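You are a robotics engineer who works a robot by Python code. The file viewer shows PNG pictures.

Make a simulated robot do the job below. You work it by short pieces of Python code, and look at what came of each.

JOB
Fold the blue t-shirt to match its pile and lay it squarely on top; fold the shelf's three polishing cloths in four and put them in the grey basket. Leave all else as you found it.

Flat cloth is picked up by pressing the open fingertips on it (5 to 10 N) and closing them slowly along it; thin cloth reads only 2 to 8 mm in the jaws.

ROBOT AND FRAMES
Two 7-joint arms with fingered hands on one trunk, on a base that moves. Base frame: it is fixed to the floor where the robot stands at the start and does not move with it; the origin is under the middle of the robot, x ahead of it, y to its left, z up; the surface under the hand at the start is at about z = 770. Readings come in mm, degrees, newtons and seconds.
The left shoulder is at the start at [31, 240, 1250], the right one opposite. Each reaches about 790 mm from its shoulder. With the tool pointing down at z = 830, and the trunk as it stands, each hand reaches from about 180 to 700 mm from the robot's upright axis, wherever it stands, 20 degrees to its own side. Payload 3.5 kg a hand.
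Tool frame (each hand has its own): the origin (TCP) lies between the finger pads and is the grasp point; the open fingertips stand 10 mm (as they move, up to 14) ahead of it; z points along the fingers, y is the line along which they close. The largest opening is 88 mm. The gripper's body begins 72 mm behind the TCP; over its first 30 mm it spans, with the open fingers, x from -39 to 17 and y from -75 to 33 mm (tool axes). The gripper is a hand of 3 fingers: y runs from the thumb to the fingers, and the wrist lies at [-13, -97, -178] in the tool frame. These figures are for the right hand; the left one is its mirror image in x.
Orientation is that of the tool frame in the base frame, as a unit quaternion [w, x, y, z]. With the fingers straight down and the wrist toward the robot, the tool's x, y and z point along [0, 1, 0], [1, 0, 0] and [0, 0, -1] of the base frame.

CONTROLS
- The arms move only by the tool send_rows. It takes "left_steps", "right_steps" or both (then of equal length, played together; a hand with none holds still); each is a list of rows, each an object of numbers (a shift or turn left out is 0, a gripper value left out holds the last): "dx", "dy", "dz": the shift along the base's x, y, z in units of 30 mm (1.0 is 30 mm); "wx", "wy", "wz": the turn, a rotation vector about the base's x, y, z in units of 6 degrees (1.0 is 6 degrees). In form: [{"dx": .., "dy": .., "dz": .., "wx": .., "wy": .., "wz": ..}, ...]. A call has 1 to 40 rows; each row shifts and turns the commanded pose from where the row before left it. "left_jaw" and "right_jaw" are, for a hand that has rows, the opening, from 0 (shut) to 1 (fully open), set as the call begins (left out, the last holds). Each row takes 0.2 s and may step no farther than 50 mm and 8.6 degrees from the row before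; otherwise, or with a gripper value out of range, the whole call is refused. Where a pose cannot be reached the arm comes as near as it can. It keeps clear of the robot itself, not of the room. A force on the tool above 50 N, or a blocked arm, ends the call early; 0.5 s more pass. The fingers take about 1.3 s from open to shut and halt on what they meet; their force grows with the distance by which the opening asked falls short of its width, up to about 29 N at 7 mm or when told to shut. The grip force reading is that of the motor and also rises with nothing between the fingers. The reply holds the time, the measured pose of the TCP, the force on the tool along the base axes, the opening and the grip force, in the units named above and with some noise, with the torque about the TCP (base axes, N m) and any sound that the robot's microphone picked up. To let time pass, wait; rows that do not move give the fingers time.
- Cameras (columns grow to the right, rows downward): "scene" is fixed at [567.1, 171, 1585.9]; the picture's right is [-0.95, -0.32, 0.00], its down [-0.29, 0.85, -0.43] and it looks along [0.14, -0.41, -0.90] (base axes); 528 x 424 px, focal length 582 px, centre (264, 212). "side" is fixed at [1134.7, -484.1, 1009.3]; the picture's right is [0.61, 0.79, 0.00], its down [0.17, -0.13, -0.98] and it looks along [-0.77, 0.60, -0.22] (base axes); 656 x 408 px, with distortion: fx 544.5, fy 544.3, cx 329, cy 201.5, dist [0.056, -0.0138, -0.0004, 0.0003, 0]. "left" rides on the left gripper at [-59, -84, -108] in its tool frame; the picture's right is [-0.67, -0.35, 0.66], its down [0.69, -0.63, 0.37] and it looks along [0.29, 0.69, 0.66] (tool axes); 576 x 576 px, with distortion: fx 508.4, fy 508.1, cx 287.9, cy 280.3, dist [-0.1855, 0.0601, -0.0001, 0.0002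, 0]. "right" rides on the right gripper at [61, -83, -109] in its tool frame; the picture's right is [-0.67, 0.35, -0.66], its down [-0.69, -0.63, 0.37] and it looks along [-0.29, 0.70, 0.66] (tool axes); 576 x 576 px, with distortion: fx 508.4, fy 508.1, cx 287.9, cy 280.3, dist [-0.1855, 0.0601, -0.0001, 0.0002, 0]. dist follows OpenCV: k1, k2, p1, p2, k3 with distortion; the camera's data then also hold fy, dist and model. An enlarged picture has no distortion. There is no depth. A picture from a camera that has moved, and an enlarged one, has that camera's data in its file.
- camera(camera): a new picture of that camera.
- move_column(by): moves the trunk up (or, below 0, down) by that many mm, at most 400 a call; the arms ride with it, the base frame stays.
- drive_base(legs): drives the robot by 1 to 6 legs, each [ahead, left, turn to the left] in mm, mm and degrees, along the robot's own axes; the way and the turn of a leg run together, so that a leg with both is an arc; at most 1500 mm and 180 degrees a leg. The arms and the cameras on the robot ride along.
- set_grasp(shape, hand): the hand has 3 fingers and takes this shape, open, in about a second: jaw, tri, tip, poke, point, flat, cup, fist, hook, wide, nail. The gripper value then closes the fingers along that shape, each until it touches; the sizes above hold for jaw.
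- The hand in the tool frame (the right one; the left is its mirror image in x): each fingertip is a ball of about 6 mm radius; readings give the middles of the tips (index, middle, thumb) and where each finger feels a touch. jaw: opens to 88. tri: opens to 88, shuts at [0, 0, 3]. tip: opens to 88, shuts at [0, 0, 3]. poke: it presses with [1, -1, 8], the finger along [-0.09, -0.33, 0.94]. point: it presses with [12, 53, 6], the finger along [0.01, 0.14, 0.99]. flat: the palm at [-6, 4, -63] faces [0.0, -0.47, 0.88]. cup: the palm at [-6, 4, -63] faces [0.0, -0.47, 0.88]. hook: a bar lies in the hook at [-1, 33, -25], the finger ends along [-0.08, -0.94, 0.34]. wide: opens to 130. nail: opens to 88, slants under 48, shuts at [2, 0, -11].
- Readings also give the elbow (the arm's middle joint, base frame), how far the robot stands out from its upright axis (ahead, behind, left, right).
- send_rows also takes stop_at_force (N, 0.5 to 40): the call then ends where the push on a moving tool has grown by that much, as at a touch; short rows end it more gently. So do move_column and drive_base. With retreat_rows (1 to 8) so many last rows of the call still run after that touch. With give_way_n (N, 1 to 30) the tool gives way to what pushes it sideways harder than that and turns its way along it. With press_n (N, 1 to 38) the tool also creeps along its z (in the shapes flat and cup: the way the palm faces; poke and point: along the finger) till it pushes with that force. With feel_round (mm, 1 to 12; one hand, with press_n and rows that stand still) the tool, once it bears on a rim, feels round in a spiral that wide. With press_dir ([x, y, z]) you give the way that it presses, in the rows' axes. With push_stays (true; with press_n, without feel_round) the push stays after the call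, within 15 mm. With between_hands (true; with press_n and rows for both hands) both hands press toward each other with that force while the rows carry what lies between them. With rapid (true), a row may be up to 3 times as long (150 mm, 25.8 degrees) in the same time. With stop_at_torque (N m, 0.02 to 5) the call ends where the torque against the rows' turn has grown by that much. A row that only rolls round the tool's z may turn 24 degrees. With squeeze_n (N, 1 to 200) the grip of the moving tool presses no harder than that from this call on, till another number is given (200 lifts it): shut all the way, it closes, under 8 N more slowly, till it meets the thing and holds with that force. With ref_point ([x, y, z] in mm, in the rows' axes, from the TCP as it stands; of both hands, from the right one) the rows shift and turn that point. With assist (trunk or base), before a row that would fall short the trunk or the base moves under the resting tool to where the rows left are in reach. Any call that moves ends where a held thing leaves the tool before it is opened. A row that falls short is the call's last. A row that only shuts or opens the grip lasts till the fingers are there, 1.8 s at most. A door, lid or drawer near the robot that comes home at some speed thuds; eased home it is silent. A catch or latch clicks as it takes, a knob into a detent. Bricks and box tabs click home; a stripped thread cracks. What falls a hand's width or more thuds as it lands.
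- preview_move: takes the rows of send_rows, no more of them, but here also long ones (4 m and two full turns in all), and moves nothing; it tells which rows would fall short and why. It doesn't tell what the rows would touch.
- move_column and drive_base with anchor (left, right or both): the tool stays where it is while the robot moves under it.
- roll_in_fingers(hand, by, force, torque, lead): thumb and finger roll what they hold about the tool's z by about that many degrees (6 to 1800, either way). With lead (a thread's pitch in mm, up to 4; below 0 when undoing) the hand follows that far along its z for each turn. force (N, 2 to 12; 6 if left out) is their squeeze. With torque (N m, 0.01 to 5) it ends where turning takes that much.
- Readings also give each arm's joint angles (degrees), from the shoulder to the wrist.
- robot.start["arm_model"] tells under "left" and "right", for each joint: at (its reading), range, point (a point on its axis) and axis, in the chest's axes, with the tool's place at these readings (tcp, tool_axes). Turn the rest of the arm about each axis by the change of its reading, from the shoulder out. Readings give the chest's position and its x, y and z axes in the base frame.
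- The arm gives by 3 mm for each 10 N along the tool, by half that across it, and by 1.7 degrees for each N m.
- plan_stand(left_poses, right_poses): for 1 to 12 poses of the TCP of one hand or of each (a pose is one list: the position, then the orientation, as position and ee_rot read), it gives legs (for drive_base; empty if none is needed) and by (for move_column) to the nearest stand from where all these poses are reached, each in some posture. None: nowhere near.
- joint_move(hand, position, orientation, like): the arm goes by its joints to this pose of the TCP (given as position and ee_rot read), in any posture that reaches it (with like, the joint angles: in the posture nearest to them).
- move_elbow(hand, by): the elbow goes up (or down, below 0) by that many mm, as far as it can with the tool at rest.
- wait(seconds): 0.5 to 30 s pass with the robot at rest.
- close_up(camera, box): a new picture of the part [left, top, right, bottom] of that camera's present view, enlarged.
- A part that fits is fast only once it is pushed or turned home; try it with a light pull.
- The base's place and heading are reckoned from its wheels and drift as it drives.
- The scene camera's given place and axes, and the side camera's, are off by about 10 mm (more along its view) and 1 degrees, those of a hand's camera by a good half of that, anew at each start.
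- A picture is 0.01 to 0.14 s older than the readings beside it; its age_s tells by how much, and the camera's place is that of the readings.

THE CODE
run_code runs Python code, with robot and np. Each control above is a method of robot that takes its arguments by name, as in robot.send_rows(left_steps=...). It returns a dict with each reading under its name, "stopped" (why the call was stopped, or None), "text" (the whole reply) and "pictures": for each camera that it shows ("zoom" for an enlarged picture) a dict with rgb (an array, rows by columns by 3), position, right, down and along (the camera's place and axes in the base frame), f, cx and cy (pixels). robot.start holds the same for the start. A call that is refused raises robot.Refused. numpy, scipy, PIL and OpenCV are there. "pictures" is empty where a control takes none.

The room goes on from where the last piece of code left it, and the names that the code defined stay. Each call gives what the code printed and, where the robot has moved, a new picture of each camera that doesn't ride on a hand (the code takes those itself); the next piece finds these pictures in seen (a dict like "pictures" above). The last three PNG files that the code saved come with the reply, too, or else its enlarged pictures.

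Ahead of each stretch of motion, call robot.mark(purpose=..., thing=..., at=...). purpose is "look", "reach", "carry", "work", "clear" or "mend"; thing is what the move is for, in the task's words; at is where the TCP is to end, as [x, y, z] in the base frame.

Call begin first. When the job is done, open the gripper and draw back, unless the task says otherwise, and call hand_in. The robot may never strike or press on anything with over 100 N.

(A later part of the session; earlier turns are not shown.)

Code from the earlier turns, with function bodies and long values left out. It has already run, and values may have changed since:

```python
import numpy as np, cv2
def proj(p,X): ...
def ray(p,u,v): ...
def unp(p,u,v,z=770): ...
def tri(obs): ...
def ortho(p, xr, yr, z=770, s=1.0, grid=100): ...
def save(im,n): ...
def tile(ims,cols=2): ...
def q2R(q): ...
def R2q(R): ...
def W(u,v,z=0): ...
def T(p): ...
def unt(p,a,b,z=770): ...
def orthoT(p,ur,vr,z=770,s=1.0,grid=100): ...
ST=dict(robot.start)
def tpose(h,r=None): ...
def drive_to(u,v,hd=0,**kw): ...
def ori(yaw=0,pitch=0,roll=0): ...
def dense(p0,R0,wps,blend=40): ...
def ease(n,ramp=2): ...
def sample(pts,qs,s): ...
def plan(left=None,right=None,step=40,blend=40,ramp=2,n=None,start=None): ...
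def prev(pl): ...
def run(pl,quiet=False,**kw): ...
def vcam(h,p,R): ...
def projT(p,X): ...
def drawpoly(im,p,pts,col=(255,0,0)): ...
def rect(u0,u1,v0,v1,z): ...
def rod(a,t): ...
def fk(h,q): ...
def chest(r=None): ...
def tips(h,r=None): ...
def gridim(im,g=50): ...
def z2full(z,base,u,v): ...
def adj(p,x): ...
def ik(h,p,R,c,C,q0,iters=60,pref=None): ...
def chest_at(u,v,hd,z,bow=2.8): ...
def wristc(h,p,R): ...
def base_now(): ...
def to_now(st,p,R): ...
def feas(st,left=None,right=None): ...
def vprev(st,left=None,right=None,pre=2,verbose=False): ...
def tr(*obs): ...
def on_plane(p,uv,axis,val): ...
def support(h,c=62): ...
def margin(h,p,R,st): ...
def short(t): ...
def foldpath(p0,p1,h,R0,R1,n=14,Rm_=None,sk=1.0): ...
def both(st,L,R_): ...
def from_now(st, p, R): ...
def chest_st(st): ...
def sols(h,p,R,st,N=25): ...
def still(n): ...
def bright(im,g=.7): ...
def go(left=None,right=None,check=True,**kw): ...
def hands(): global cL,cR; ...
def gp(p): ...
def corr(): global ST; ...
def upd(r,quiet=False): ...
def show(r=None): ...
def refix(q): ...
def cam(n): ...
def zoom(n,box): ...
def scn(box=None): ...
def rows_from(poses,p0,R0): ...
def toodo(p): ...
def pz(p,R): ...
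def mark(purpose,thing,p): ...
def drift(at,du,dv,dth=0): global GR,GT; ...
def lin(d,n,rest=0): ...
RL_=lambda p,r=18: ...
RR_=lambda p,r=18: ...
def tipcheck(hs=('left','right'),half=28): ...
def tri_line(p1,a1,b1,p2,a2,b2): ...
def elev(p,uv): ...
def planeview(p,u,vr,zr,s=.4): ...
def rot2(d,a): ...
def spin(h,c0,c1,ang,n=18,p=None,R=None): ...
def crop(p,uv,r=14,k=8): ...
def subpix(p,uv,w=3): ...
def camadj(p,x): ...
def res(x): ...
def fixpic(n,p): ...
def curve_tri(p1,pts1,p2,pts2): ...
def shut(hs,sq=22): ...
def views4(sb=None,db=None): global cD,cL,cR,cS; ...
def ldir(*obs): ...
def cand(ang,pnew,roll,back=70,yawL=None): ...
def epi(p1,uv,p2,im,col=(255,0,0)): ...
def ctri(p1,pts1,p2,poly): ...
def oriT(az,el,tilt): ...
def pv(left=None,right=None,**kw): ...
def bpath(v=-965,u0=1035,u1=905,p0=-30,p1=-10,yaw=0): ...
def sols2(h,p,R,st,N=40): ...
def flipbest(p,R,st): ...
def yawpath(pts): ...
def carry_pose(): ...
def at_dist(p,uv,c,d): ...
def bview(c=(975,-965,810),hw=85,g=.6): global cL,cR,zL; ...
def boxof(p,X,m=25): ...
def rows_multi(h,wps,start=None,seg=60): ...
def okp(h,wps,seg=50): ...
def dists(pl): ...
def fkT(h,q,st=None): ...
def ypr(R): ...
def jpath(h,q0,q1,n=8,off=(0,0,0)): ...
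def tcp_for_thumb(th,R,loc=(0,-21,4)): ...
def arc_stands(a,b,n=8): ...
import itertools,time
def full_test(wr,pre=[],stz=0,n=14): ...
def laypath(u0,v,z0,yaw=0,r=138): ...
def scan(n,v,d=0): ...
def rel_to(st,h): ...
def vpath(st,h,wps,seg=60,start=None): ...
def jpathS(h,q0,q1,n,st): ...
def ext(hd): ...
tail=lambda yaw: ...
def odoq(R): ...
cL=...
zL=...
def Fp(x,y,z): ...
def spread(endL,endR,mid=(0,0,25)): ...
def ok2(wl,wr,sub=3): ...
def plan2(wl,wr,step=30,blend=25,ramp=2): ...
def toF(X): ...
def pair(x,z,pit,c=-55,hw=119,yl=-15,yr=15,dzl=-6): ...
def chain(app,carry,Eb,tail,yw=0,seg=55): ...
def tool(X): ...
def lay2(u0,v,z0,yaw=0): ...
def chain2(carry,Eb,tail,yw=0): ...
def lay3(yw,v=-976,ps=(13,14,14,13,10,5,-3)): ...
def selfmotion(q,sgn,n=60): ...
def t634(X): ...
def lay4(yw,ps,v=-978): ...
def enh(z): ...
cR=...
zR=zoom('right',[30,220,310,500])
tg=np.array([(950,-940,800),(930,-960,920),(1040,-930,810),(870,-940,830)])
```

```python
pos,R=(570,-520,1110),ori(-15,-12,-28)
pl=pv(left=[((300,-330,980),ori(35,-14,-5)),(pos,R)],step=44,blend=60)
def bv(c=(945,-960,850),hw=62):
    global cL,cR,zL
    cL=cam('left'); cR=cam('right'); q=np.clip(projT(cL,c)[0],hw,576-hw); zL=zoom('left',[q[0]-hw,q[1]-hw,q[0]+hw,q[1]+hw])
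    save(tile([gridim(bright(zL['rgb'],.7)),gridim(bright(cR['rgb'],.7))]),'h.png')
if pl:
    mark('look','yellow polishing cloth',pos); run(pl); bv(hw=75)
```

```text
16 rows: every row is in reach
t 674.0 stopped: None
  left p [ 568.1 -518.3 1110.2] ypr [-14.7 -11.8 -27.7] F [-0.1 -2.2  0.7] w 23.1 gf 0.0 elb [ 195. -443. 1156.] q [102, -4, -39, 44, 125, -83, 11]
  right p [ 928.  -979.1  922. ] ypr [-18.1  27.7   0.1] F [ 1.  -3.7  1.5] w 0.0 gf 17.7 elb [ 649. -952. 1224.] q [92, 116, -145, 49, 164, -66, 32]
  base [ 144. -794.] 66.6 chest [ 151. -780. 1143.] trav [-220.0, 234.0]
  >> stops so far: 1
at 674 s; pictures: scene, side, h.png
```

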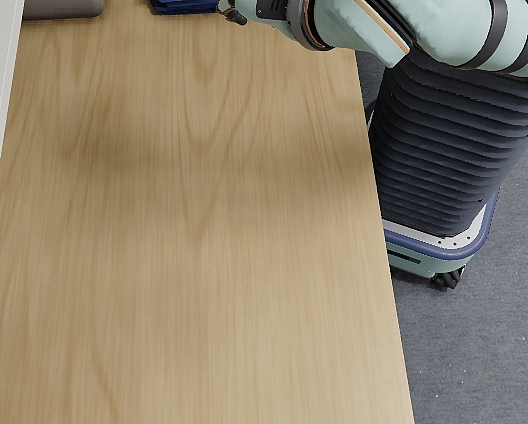

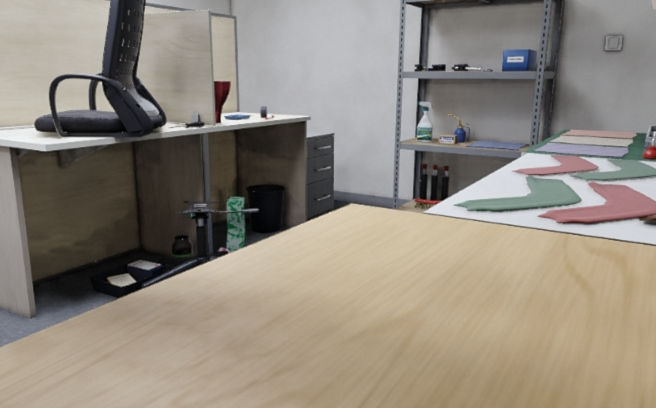

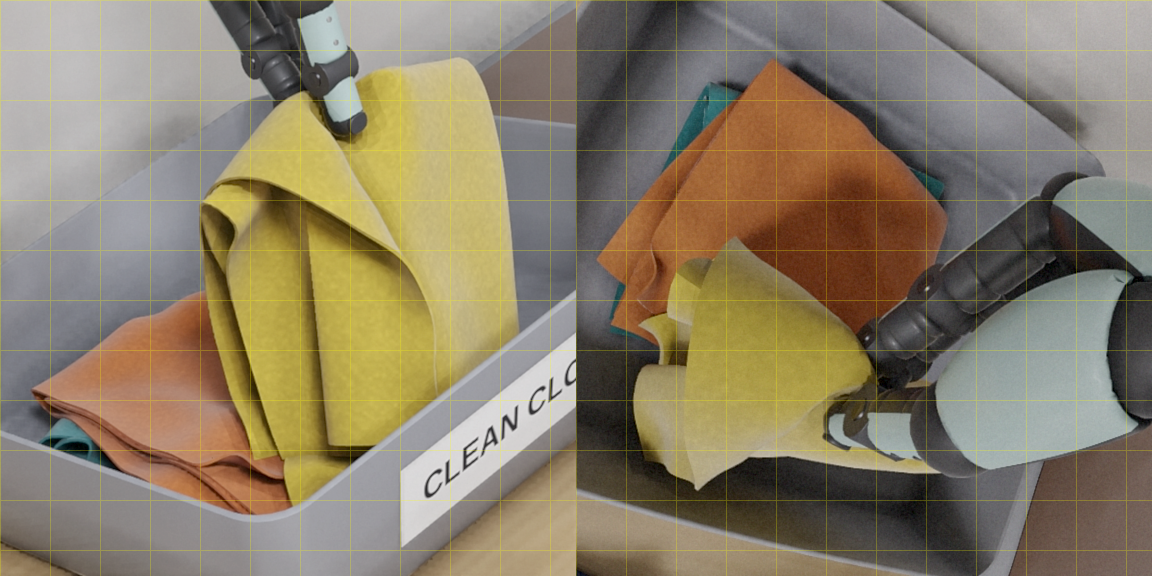

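```python
for n,a,b in [('ridge end outer',(205,193),(160,238)),('ridge end inner',(203,207),(125,258)),('outer edge bend',(410,270),(120,488)),('inner hem corner',(330,445),(62,368)),('D',(290,497),(64,318))]:
    print(n,tr((zL,*a),(cR,*b)))
ctri(zL,[(240,178),(300,195),(350,225),(400,258),(430,310),(437,380)],cR,[(160,238),(135,262),(120,290),(110,360),(110,430),(120,488)]);
print(); ctri(zL,[(305,210),(315,300),(325,400),(330,445)],cR,[(110,365),(80,365),(62,372),(58,410),(66,458),(95,470),(118,485)]);
z2=zoom('left',boxof(cL,[(880,-930,790),(960,-940,920),(890,-1040,920),(890,-1000,790)],6)); save(tile([bright(z2['rgb'],.7),enh(z2)]),'a.png')
```

```text
ridge end outer (array([ 950.2, -934.4,  910.4]), array([2.8, 2.8]))
ridge end inner (array([ 942.4, -927.2,  910. ]), array([1.3, 1.3]))
outer edge bend (array([ 876.7, -957.4,  879.6]), array([0.5, 0.5]))
inner hem corner (array([ 898.2, -928.6,  814.6]), array([1., 1.]))
D (array([ 916.9, -921.5,  787.9]), array([1.8, 1.8]))
(240, 178) [ 923.2 -930.7  923.2] 0.0 [113. 338.]
(300, 195) [ 904.4 -938.9  915. ] 0.1 [110. 416.]
(350, 225) [ 891.2 -947.2  900.9] 0.1 [115. 457.]
(400, 258) [ 878.6 -955.8  885.2] 0.2 [120. 488.]
(430, 310) [ 872.3 -960.9  862.3] 0.1 [120. 487.]
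(437, 380) [ 873.2 -962.1  831.4] 0.0 [115. 460.]

(305, 210) [ 894.6 -930.4  915.1] 0.1 [ 63. 440.]
(315, 300) [ 894.3 -928.9  879.7] 0.1 [ 58. 409.]
(325, 400) [ 906.7 -939.4  826.8] 0.0 [ 96. 365.]
(330, 445) [ 901.8 -933.8  810.7] 0.0 [ 77. 366.]
at 674 s; pictures: a.png
```

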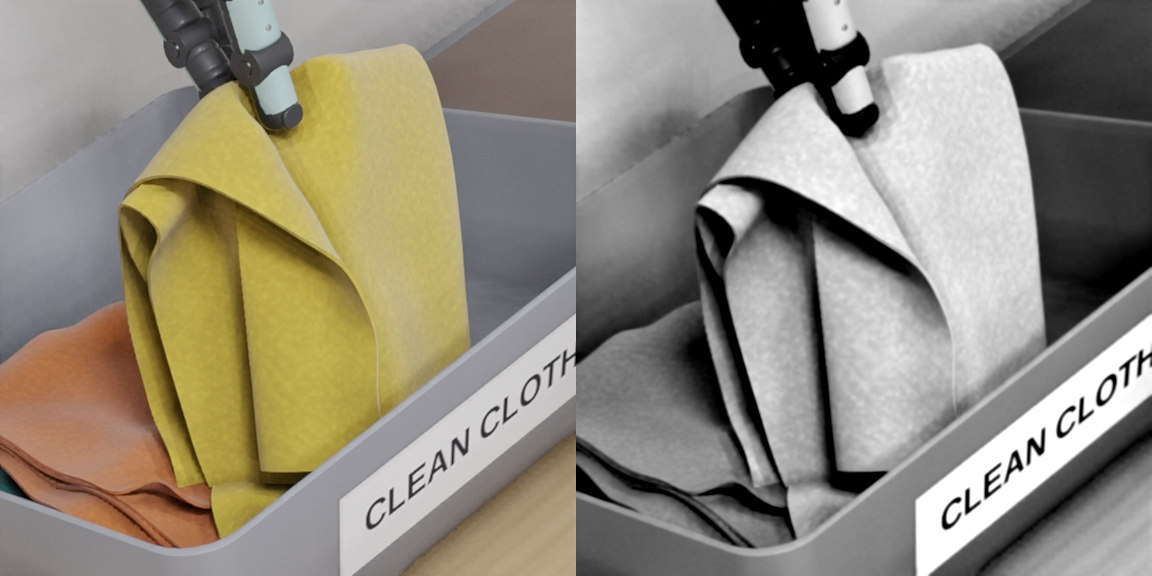

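```python
L6=[((968,-975,897),ori(-16,12,0)),((1003,-972,870),ori(-13,-4,0)),((1031,-970,843),ori(-10,-13,0))]
print(okp('right',L6,seg=12))
pl=pv(right=L6[:2],step=14,blend=10)
if pl:
    mark('carry','yellow polishing cloth',L6[-1][0]); run(pl); print(ST['right_fingertips']); bv((965,-970,830),68); print(okp('right',L6[2:],seg=8))
```

```text
(True, 'every row is in reach')
15 rows: every row is in reach
t 677.4 stopped: None
  left p [ 568.2 -518.6 1109.5] ypr [-14.7 -11.8 -27.7] F [ 0.2 -1.3  0.1] w 23.1 gf 0.0 elb [ 195. -443. 1155.] q [102, -4, -39, 44, 125, -83, 11]
  right p [1003.7 -972.4  869.4] ypr [-13.1  -3.7   0.1] F [ 1.2 -0.5 -1.4] w 0.0 gf 18.3 elb [ 661. -930. 1214.] q [63, 110, -130, 62, 132, -10, 40]
  base [ 144. -794.] 66.6 chest [ 152. -779. 1142.] trav [-220.0, 234.0]
  >> stops so far: 1
[[4.5, 1.3, 2.3], [-5.8, 3.3, 3.4], [-1.4, -10.2, 4.0]]
(True, 'every row is in reach')
at 677 s; pictures: scene, side, h.png
```

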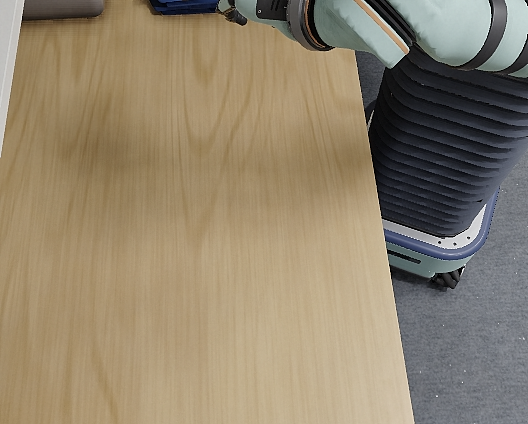

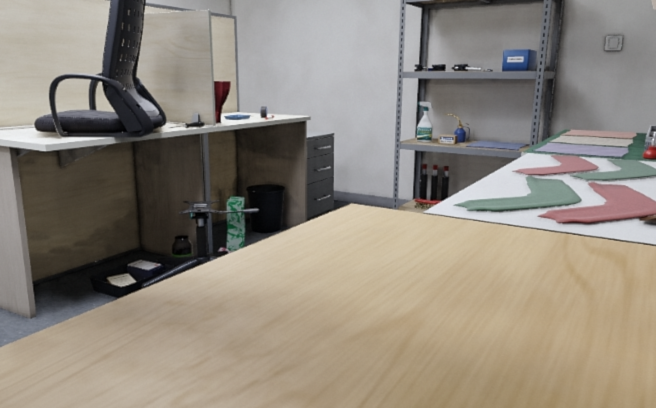

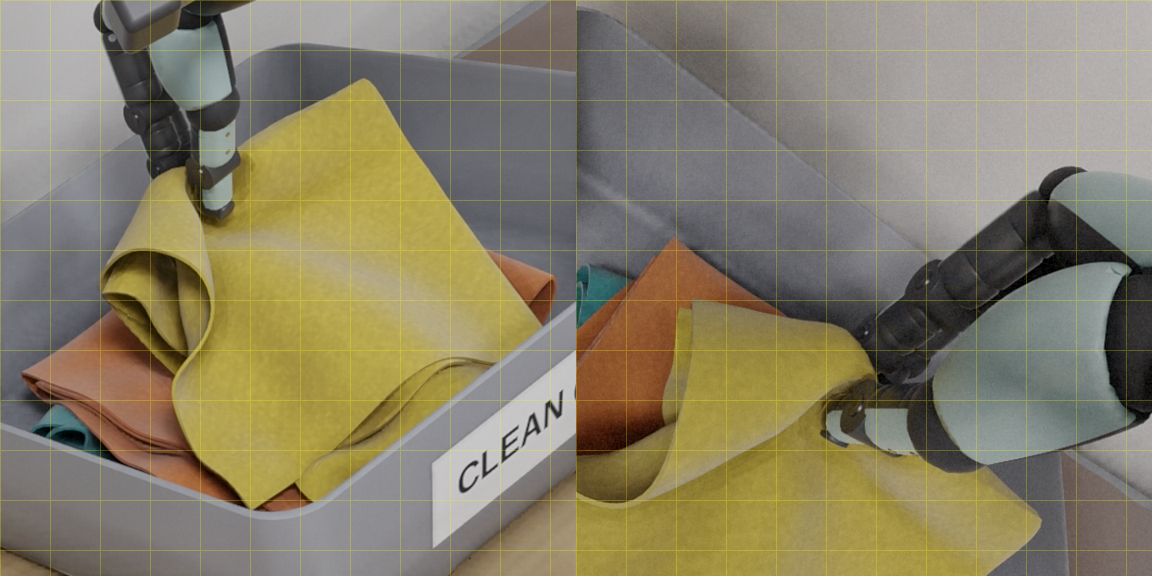

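```python
w=[((1032,-969,843),ori(-13,-13,0))]
pl=pv(right=w,step=10)
if pl:
    run(pl); bv((965,-970,820),66)
    for n,uv,z in [('B',(252,508),800)]: pass
```

```text
8 rows: every row is in reach
t 680.0 stopped: None
  left p [ 568.2 -518.7 1109.5] ypr [-14.7 -11.8 -27.7] F [-1.  -1.3 -0.5] w 23.1 gf 0.0 elb [ 196. -444. 1154.] q [102, -4, -39, 44, 125, -83, 12]
  right p [1031.  -968.4  844.1] ypr [-12.8 -13.4   0. ] F [ 1.1 -0.5  1.4] w 0.0 gf 18.1 elb [ 670. -926. 1180.] q [28, 103, -97, 60, 37, -9, 136]
  base [ 144. -794.] 66.6 chest [ 152. -779. 1142.] trav [-220.0, 234.0]
  >> stops so far: 1
at 680 s; pictures: scene, side, h.png
```

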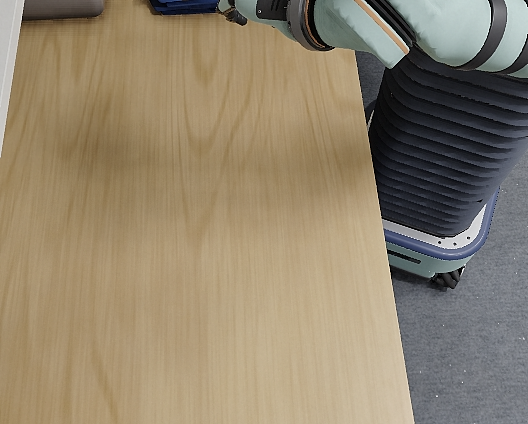

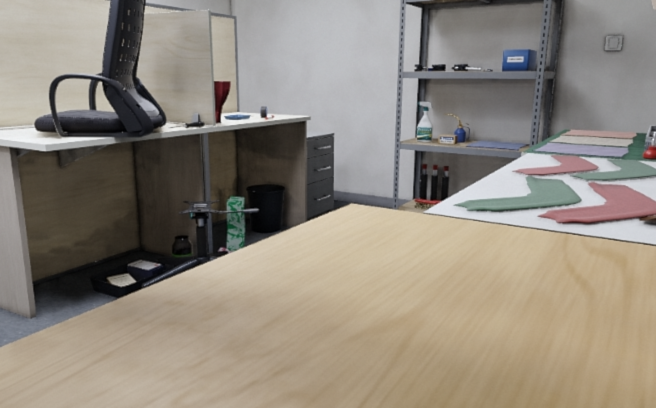

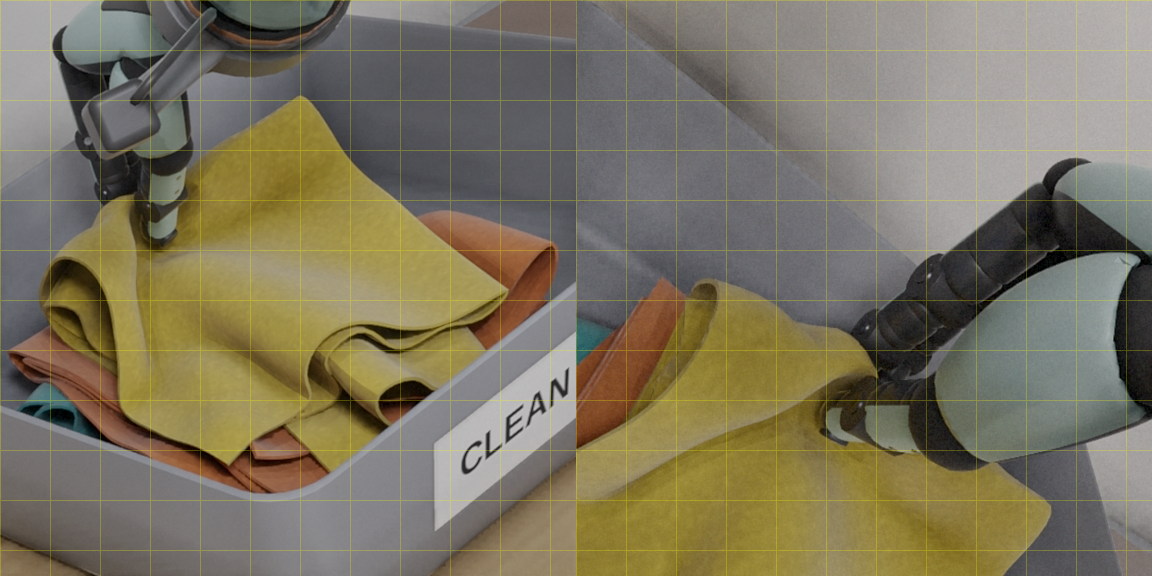

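```python
z2=zoom('left',boxof(cL,[(880,-900,790),(1000,-900,800),(890,-1050,800),(960,-1050,820)],2)); save(tile([gridim(bright(z2['rgb'],.65)),enh(z2)]),'a.png')
for n,uv in [('B',(232,465)),('C',(255,438)),('D',(330,472)),('D side',(285,425)),('top hem mid',(310,400)),('top fold corner',(508,292)),('low fold corner',(487,347)),('low hem',(440,392)),('loop',(45,290)),('far fold',(302,97))]:
    print(n,[on_plane(zL,uv,2,z).round().tolist() for z in (785,800,815,845)])
```

```text
B [[946.0, -917.0, 785.0], [929.0, -903.0, 800.0], [912.0, -888.0, 815.0], [879.0, -859.0, 845.0]]
C [[950.0, -934.0, 785.0], [933.0, -919.0, 800.0], [917.0, -904.0, 815.0], [883.0, -873.0, 845.0]]
D [[912.0, -930.0, 785.0], [897.0, -915.0, 800.0], [881.0, -900.0, 815.0], [850.0, -870.0, 845.0]]
D side [[946.0, -945.0, 785.0], [930.0, -930.0, 800.0], [913.0, -914.0, 815.0], [879.0, -883.0, 845.0]]
top hem mid [[949.0, -962.0, 785.0], [932.0, -946.0, 800.0], [916.0, -929.0, 815.0], [882.0, -897.0, 845.0]]
top fold corner [[932.0, -1049.0, 785.0], [916.0, -1030.0, 800.0], [900.0, -1011.0, 815.0], [867.0, -972.0, 845.0]]
low fold corner [[915.0, -1016.0, 785.0], [900.0, -998.0, 800.0], [884.0, -980.0, 815.0], [853.0, -943.0, 845.0]]
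low hem [[911.0, -986.0, 785.0], [896.0, -969.0, 800.0], [880.0, -952.0, 815.0], [849.0, -918.0, 845.0]]
loop [[1109.0, -978.0, 785.0], [1086.0, -961.0, 800.0], [1064.0, -944.0, 815.0], [1019.0, -910.0, 845.0]]
far fold [[1121.0, -1152.0, 785.0], [1098.0, -1129.0, 800.0], [1076.0, -1106.0, 815.0], [1030.0, -1060.0, 845.0]]
at 680 s; pictures: a.png
```

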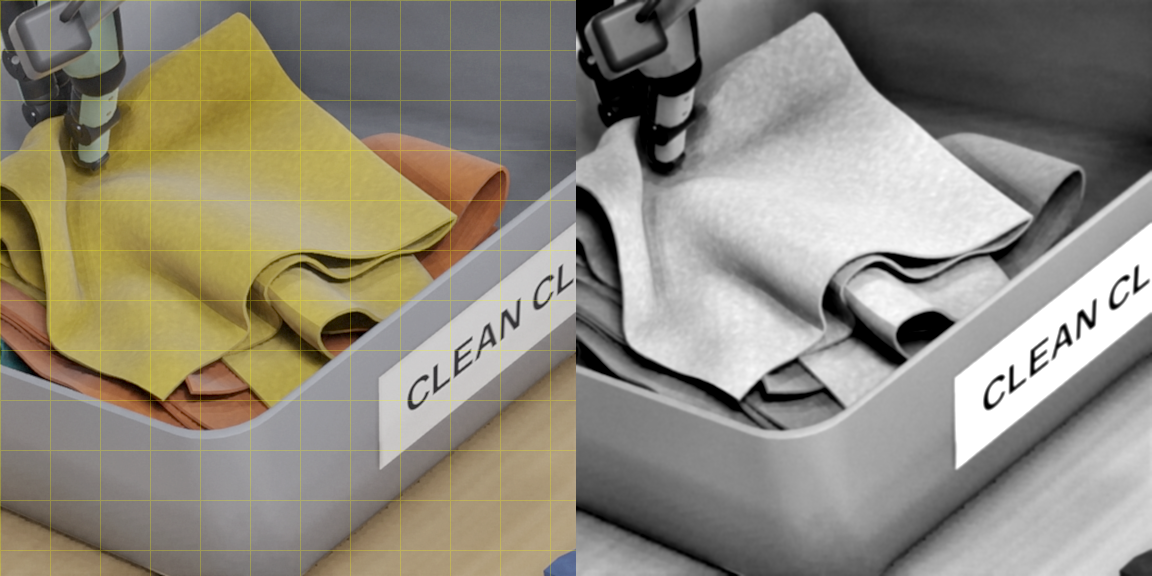

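```python
w=[((992,-972,898),ori(-12,-2,0)),((940,-976,948),ori(-12,6,0)),((905,-978,966),ori(-12,7,0))]
pl=pv(right=w,step=20,blend=20)
if pl:
    mark('mend','yellow polishing cloth',w[-1][0]); run(pl); time.sleep(.6); print(ST['right_fingertips']); bv((915,-970,870),75)
```

```text
12 rows: every row is in reach
t 683.4 stopped: None
  left p [ 568.1 -518.8 1109.5] ypr [-14.7 -11.8 -27.7] F [-1.  -1.6  0.1] w 23.1 gf 0.1 elb [ 196. -444. 1154.] q [102, -4, -39, 44, 125, -83, 12]
  right p [ 904.6 -977.5  965.7] ypr [-12.    7.2  -0.1] F [ 1.9 -2.3  0. ] w 0.0 gf 18.6 elb [ 580. -990. 1306.] q [51, 136, -103, 88, 127, -32, 45]
  base [ 144. -794.] 66.6 chest [ 151. -779. 1142.] trav [-220.0, 234.0]
  >> stops so far: 1
[[4.5, 1.3, 2.3], [-5.8, 3.3, 3.4], [-1.4, -10.2, 4.0]]
at 684 s; pictures: scene, side, h.png
```

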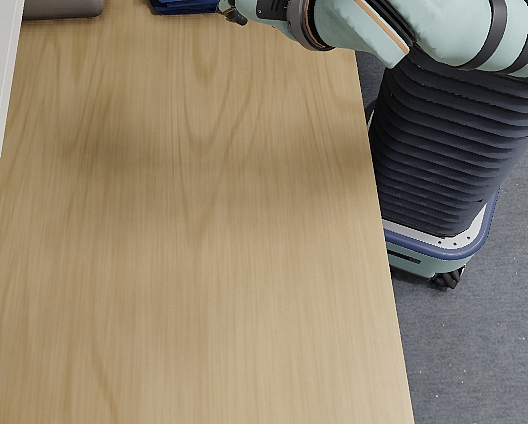

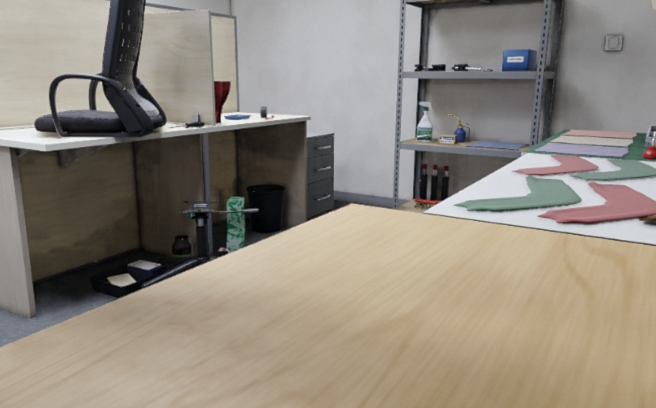

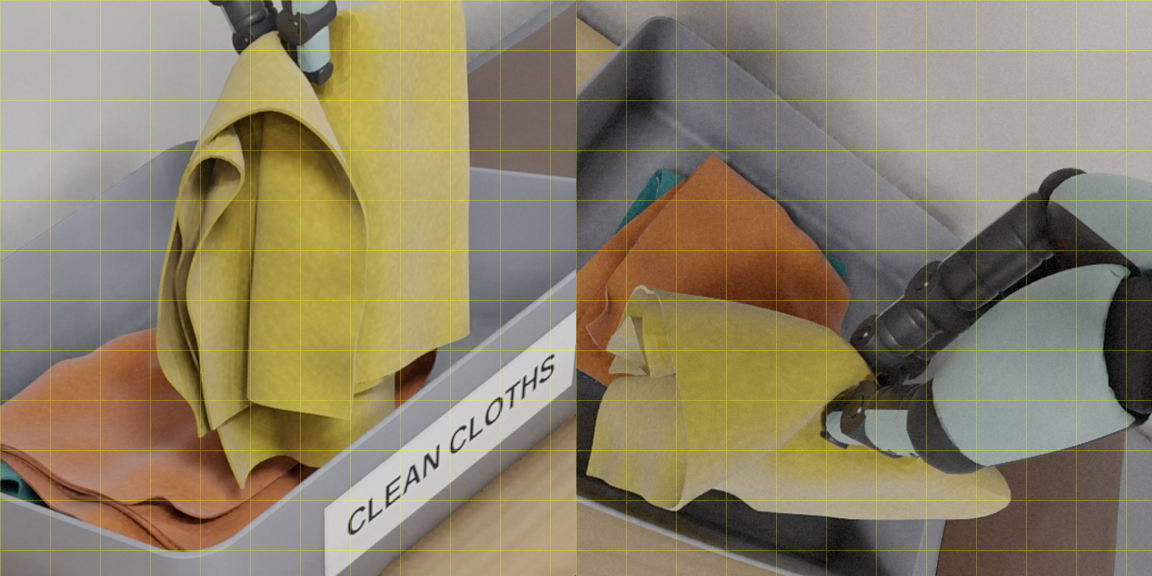

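```python
p,R=tpose('right'); print(p.round())
z2=zoom('left',boxof(cL,[(910,-915,795),(930,-930,860),(880,-1050,850),(870,-950,830)],3)); zR=zoom('right',[0,270,260,530])
save(tile([gridim(bright(z2['rgb'],.65)),gridim(bright(zR['rgb'],.7))]),'a.png')
for n,a,b in [('D',(243,490),(33,352)),('A',(203,437),(38,372)),('C',(248,398),(25,385)),('piece end',(350,417),(12,475)),('piece end2',(350,417),(103,510)),('edge bend',(365,230),(103,510))]:
    print(n,tr((zL,*a),(cR,*b)))
```

```text
[ 905. -978.  966.]
D (array([ 915.6, -932.6,  803.7]), array([5.8, 5.8]))
A (array([ 910.8, -928.5,  834.1]), array([6.5, 6.5]))
C (array([ 894.2, -928.6,  855.3]), array([0.1, 0.1]))
piece end (array([ 860.7, -942.2,  847.5]), array([0.5, 0.5]))
piece end2 (array([ 872.1, -976.8,  831.2]), array([14.3, 14.3]))
edge bend (array([ 860.8, -960.5,  914.1]), array([0.6, 0.6]))
at 684 s; pictures: a.png
```

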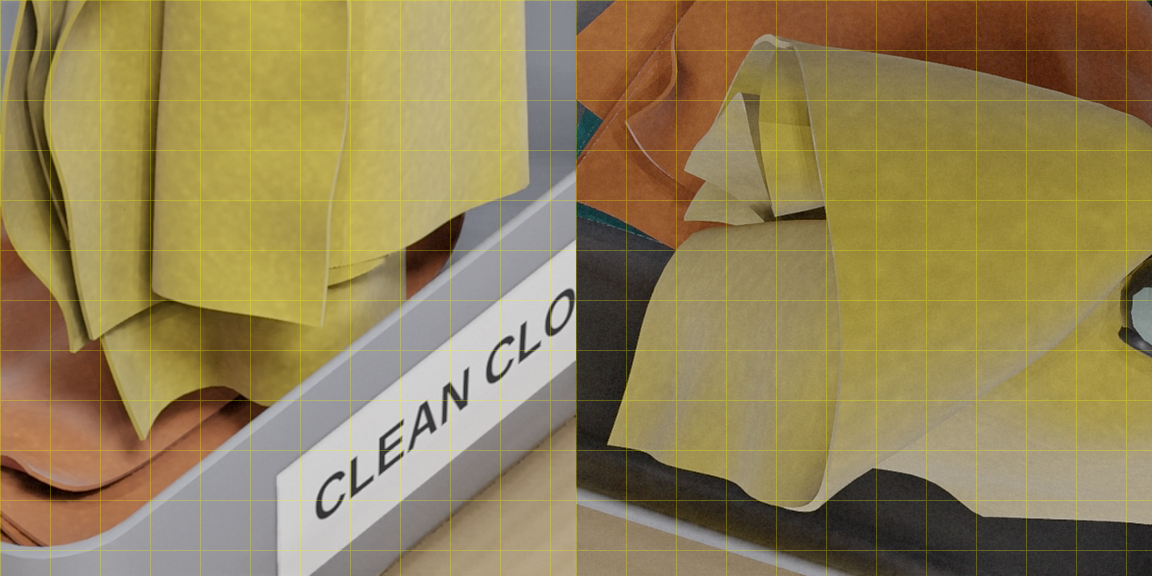

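```python
show()
```

```text
t 683.4 stopped: None
  left p [ 568.1 -518.8 1109.5] ypr [-14.7 -11.8 -27.7] F [-1.  -1.6  0.1] w 23.1 gf 0.1 elb [ 196. -444. 1154.] q [102, -4, -39, 44, 125, -83, 12]
  right p [ 904.6 -977.5  965.7] ypr [-12.    7.2  -0.1] F [ 1.9 -2.3  0. ] w 0.0 gf 18.6 elb [ 580. -990. 1306.] q [51, 136, -103, 88, 127, -32, 45]
  base [ 144. -794.] 66.6 chest [ 151. -779. 1142.] trav [-220.0, 234.0]
  >> stops so far: 1
at 684 s; pictures: none, as the robot has not moved
```

```python
bv((915,-960,870),80)
cS=cam('scene'); cD=cam('side')
q=projT(cS,(950,-975,850))[0]; print(q)
q2=projT(cD,(950,-975,880))[0]; print(q2)
def zb(n,q,hw,Wd,Hd):
    x0=int(np.clip(q[0]-hw,0,Wd-2*hw)); y0=int(np.clip(q[1]-hw,0,Hd-2*hw)); return zoom(n,[x0,y0,x0+2*hw,y0+2*hw])
try:
    zS=zb('scene',q,80,528,424); zD=zb('side',q2,90,656,408)
    save(tile([bright(zS['rgb'],.8),bright(zD['rgb'],.8)]),'s.png')
except Exception as e: print(e)
save(tile([cS['rgb'],cD['rgb']]),'f.png')
print(tips('right').round(0))
```

```text
[ 45.17485834 -59.10883755]
[-10000. -10000.]
[[ 906. -973.  963.]
 [ 906. -984.  962.]
 [ 894. -977.  963.]]
at 684 s; pictures: h.png, s.png, f.png
```

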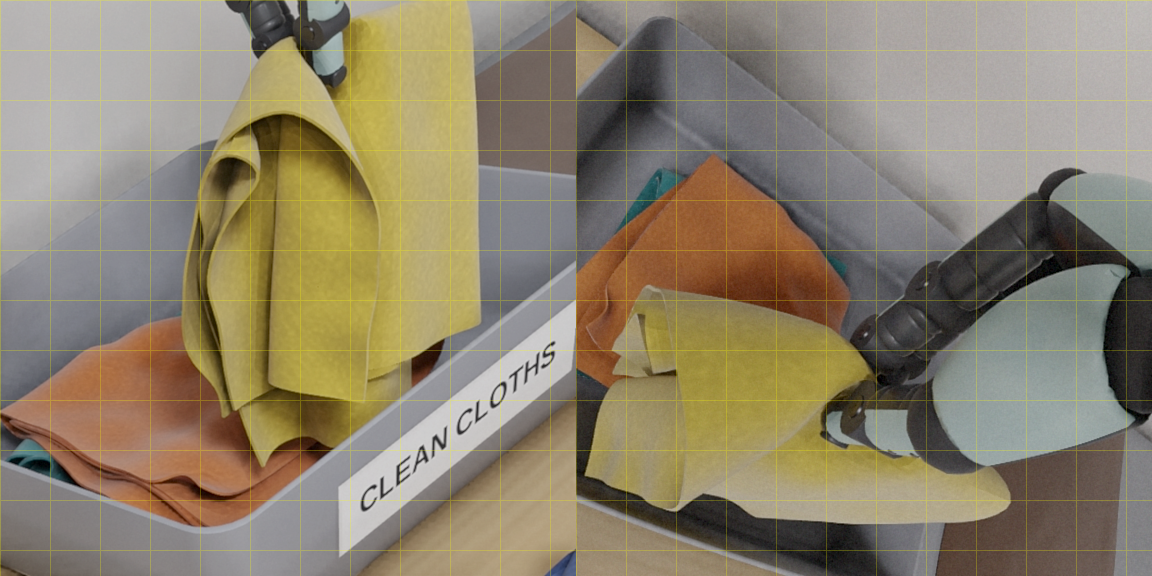

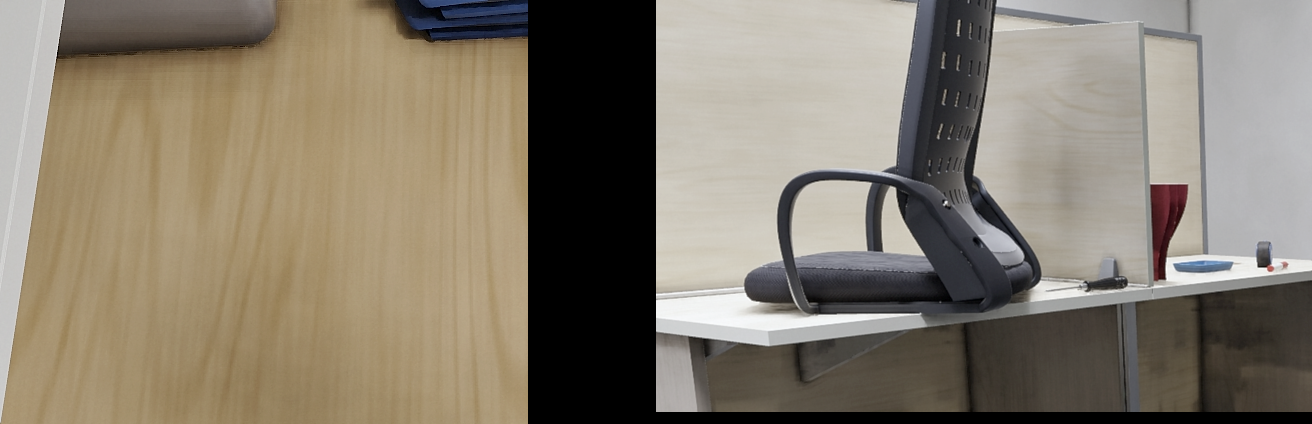

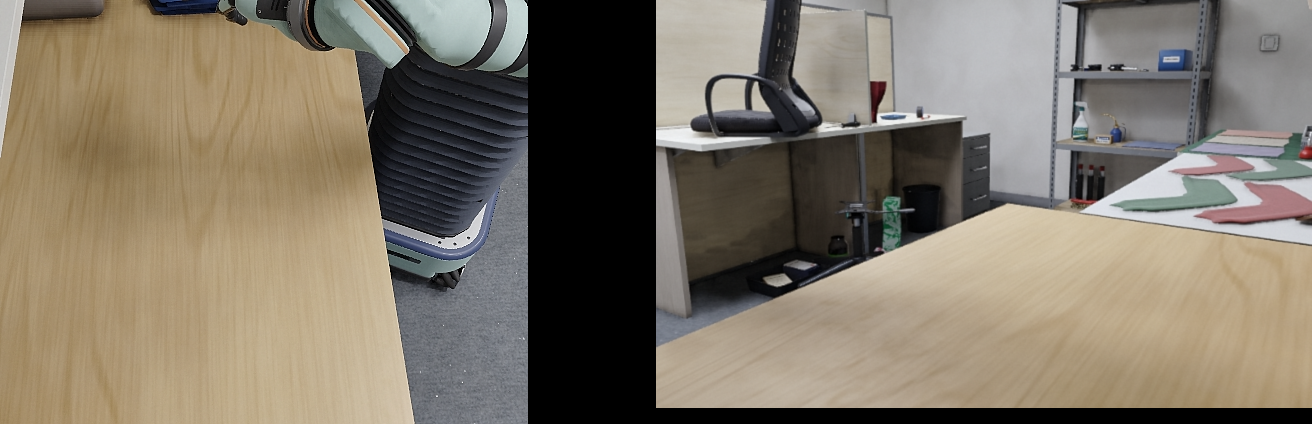

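```python
wA=[((894,-976,960),ori(-14,3,0)),((894,-976,943),ori(-15,4,0))]
wB=[((915,-976,925),ori(-18,26,0)),((960,-975,895),ori(-17,14,0)),((990,-975,865),ori(-14,0,0)),((1005,-975,840),ori(-12,-10,0))]
print(okp('right',wA))
print(okp('right',wA+wB))
```

```text
(True, 'every row is in reach')
(True, 'every row is in reach')
at 684 s; pictures: scene, side
```

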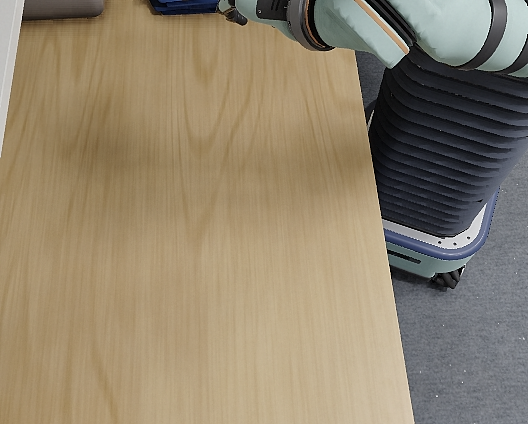

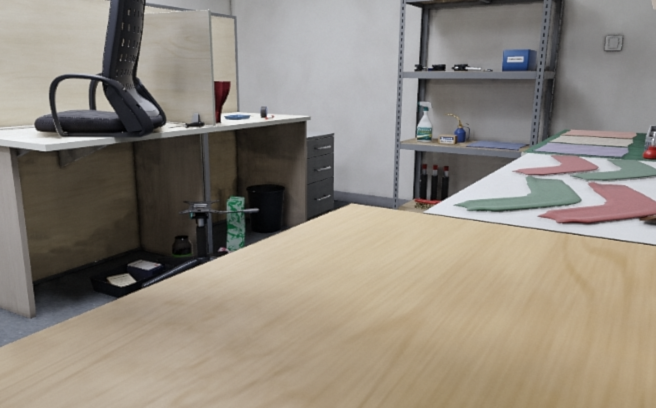

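```python
mark('carry','yellow polishing cloth',(1005,-975,840))
pl=pv(right=[((894,-976,960),ori(-14,3,0)),((895,-976,943),ori(-15,4,0))],step=8,blend=8)
run(pl)
bv((915,-960,860),80)
```

```text
8 rows: every row is in reach
t 686.5 stopped: None
  left p [ 568.1 -518.8 1109.5] ypr [-14.7 -11.8 -27.7] F [-0.3 -1.2  0.1] w 23.1 gf 0.1 elb [ 196. -445. 1155.] q [102, -4, -39, 44, 125, -83, 11]
  right p [ 894.7 -976.7  943.2] ypr [-15.2   4.2  -0.1] F [ 0.5 -2.2  0.1] w 0.0 gf 18.0 elb [ 586. -976. 1315.] q [41, 135, -101, 94, 112, -21, 61]
  base [ 144. -794.] 66.6 chest [ 151. -780. 1143.] trav [-220.0, 234.0]
  >> stops so far: 1
at 687 s; pictures: scene, side, h.png
```

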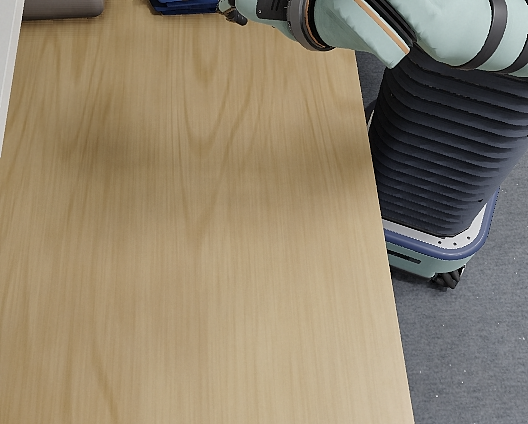

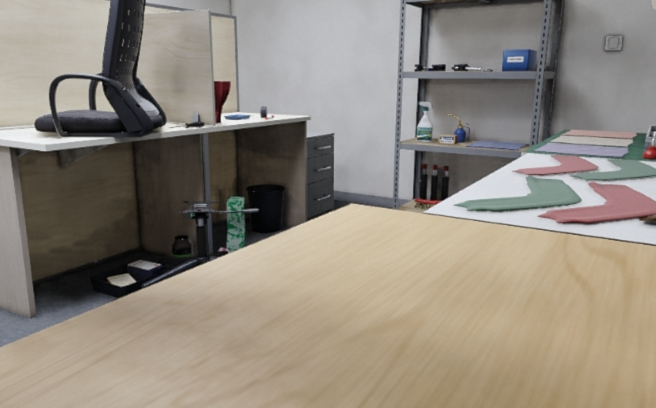

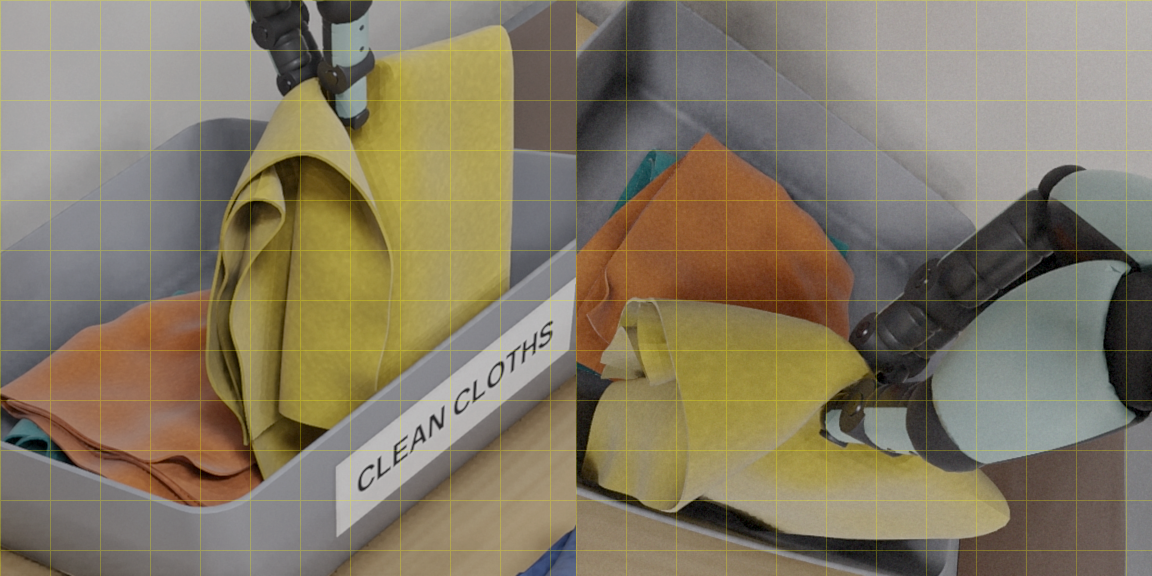

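```python
pl=pv(right=[((915,-976,925),ori(-18,22,0)),((955,-975,897),ori(-17,15,0))],step=12,blend=15)
run(pl)
bv((935,-960,840),80)
```

```text
15 rows: every row is in reach
t 691.0 stopped: None
  left p [ 568.2 -518.7 1109.5] ypr [-14.7 -11.8 -27.7] F [ 1.4 -1.3  1.5] w 23.1 gf 0.2 elb [ 196. -445. 1155.] q [101, -4, -39, 44, 125, -83, 11]
  right p [ 955.1 -973.9  897. ] ypr [-16.9  14.6  -0. ] F [ 0.7 -1.4  0.5] w 0.0 gf 18.4 elb [ 649. -947. 1234.] q [61, 115, -121, 60, 154, -40, 31]
  base [ 144. -794.] 66.6 chest [ 151. -780. 1143.] trav [-220.0, 234.0]
  >> stops so far: 1
at 691 s; pictures: scene, side, h.png
```

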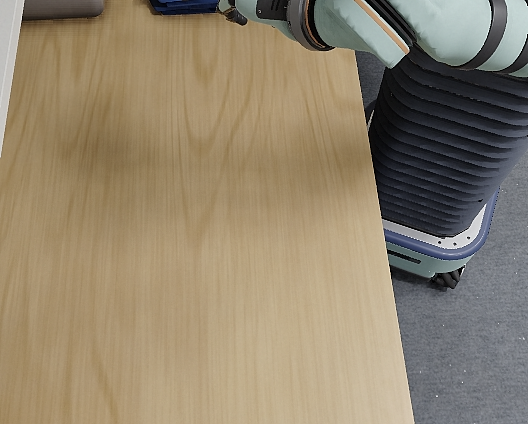

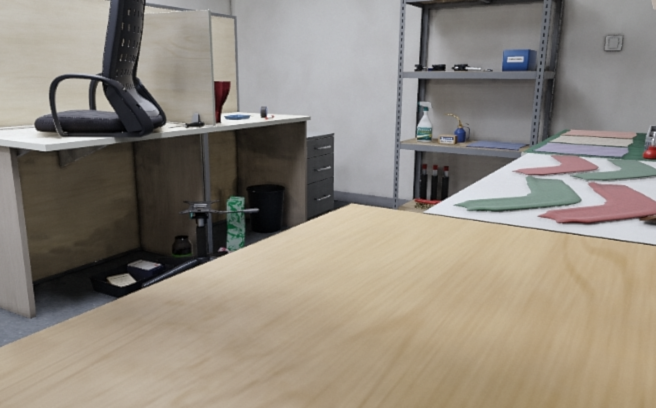

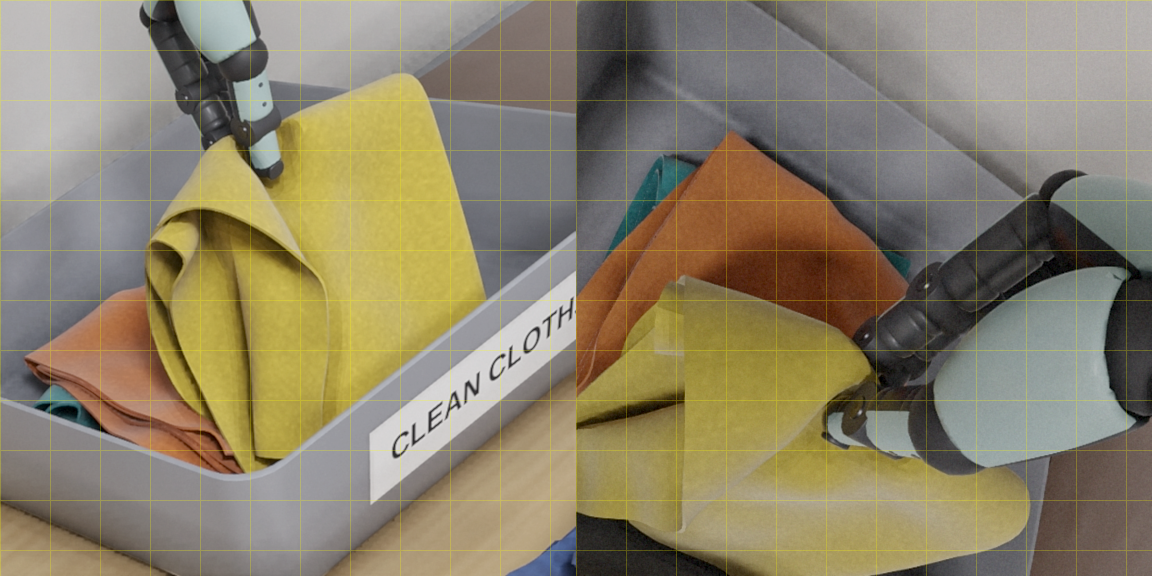

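```python
pl=pv(right=[((975,-975,880),ori(-16,10,0)),((992,-975,862),ori(-15,3,0))],step=10,blend=15)
if pl: run(pl)
bv((950,-960,830),80)
```

```text
9 rows: every row is in reach
t 693.7 stopped: None
  left p [ 568.2 -518.7 1109.5] ypr [-14.7 -11.8 -27.7] F [ 0.1 -0.2  0.8] w 23.1 gf 0.1 elb [ 196. -445. 1155.] q [101, -4, -39, 44, 125, -83, 11]
  right p [ 992.2 -975.8  861.8] ypr [-15.    3.2   0.2] F [ 0.5 -1.8  1.2] w 0.0 gf 17.7 elb [ 666. -926. 1208.] q [57, 108, -126, 58, 158, -20, 22]
  base [ 144. -794.] 66.6 chest [ 151. -780. 1143.] trav [-220.0, 234.0]
  >> stops so far: 1
at 694 s; pictures: scene, side, h.png
```

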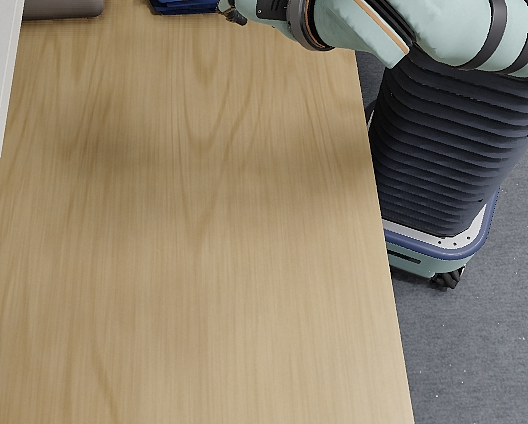

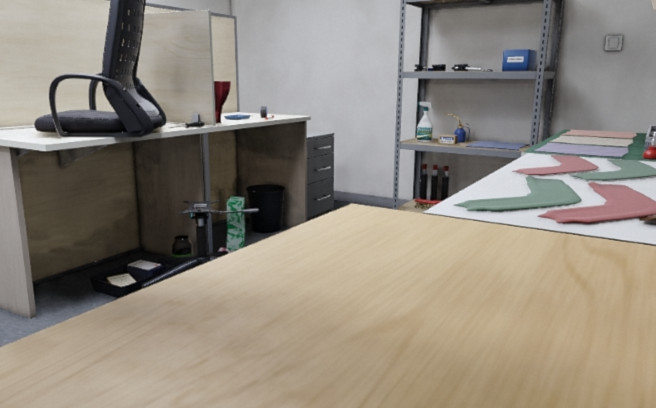

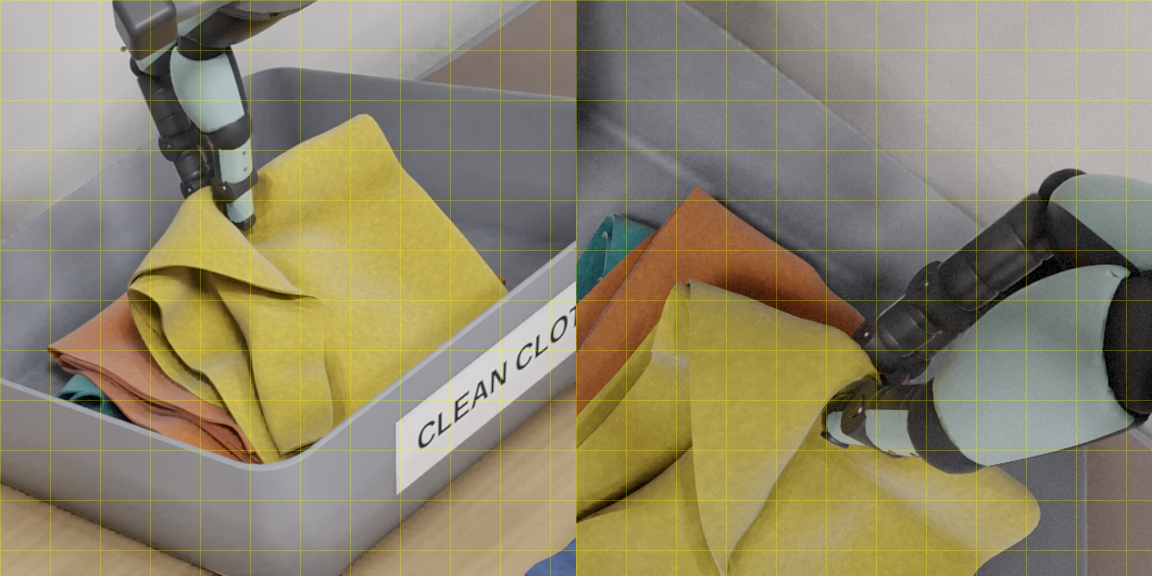

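```python
cL=cam('left'); cR=cam('right')
q=projT(cL,(940,-935,820))[0]; hw=50
zL=zoom('left',[q[0]-hw,q[1]-hw,q[0]+hw,q[1]+hw])
from PIL import Image
big=np.array(Image.fromarray(bright(zL['rgb'],.8)).resize((1152,1152),Image.LANCZOS))
save(big,'a.png')
big=np.array(Image.fromarray(bright(cR['rgb'],.8)).resize((1152,1152),Image.LANCZOS))
save(big,'b.png')
save(cL['rgb'],'c.png')
print(T(cL['position']),T(cR['position']))
```

```text
[ 466.10593148 -494.54617795 1215.98156512] [ 938.62544914 -901.5579418   968.14182275]
at 694 s; pictures: a.png, b.png, c.png
```

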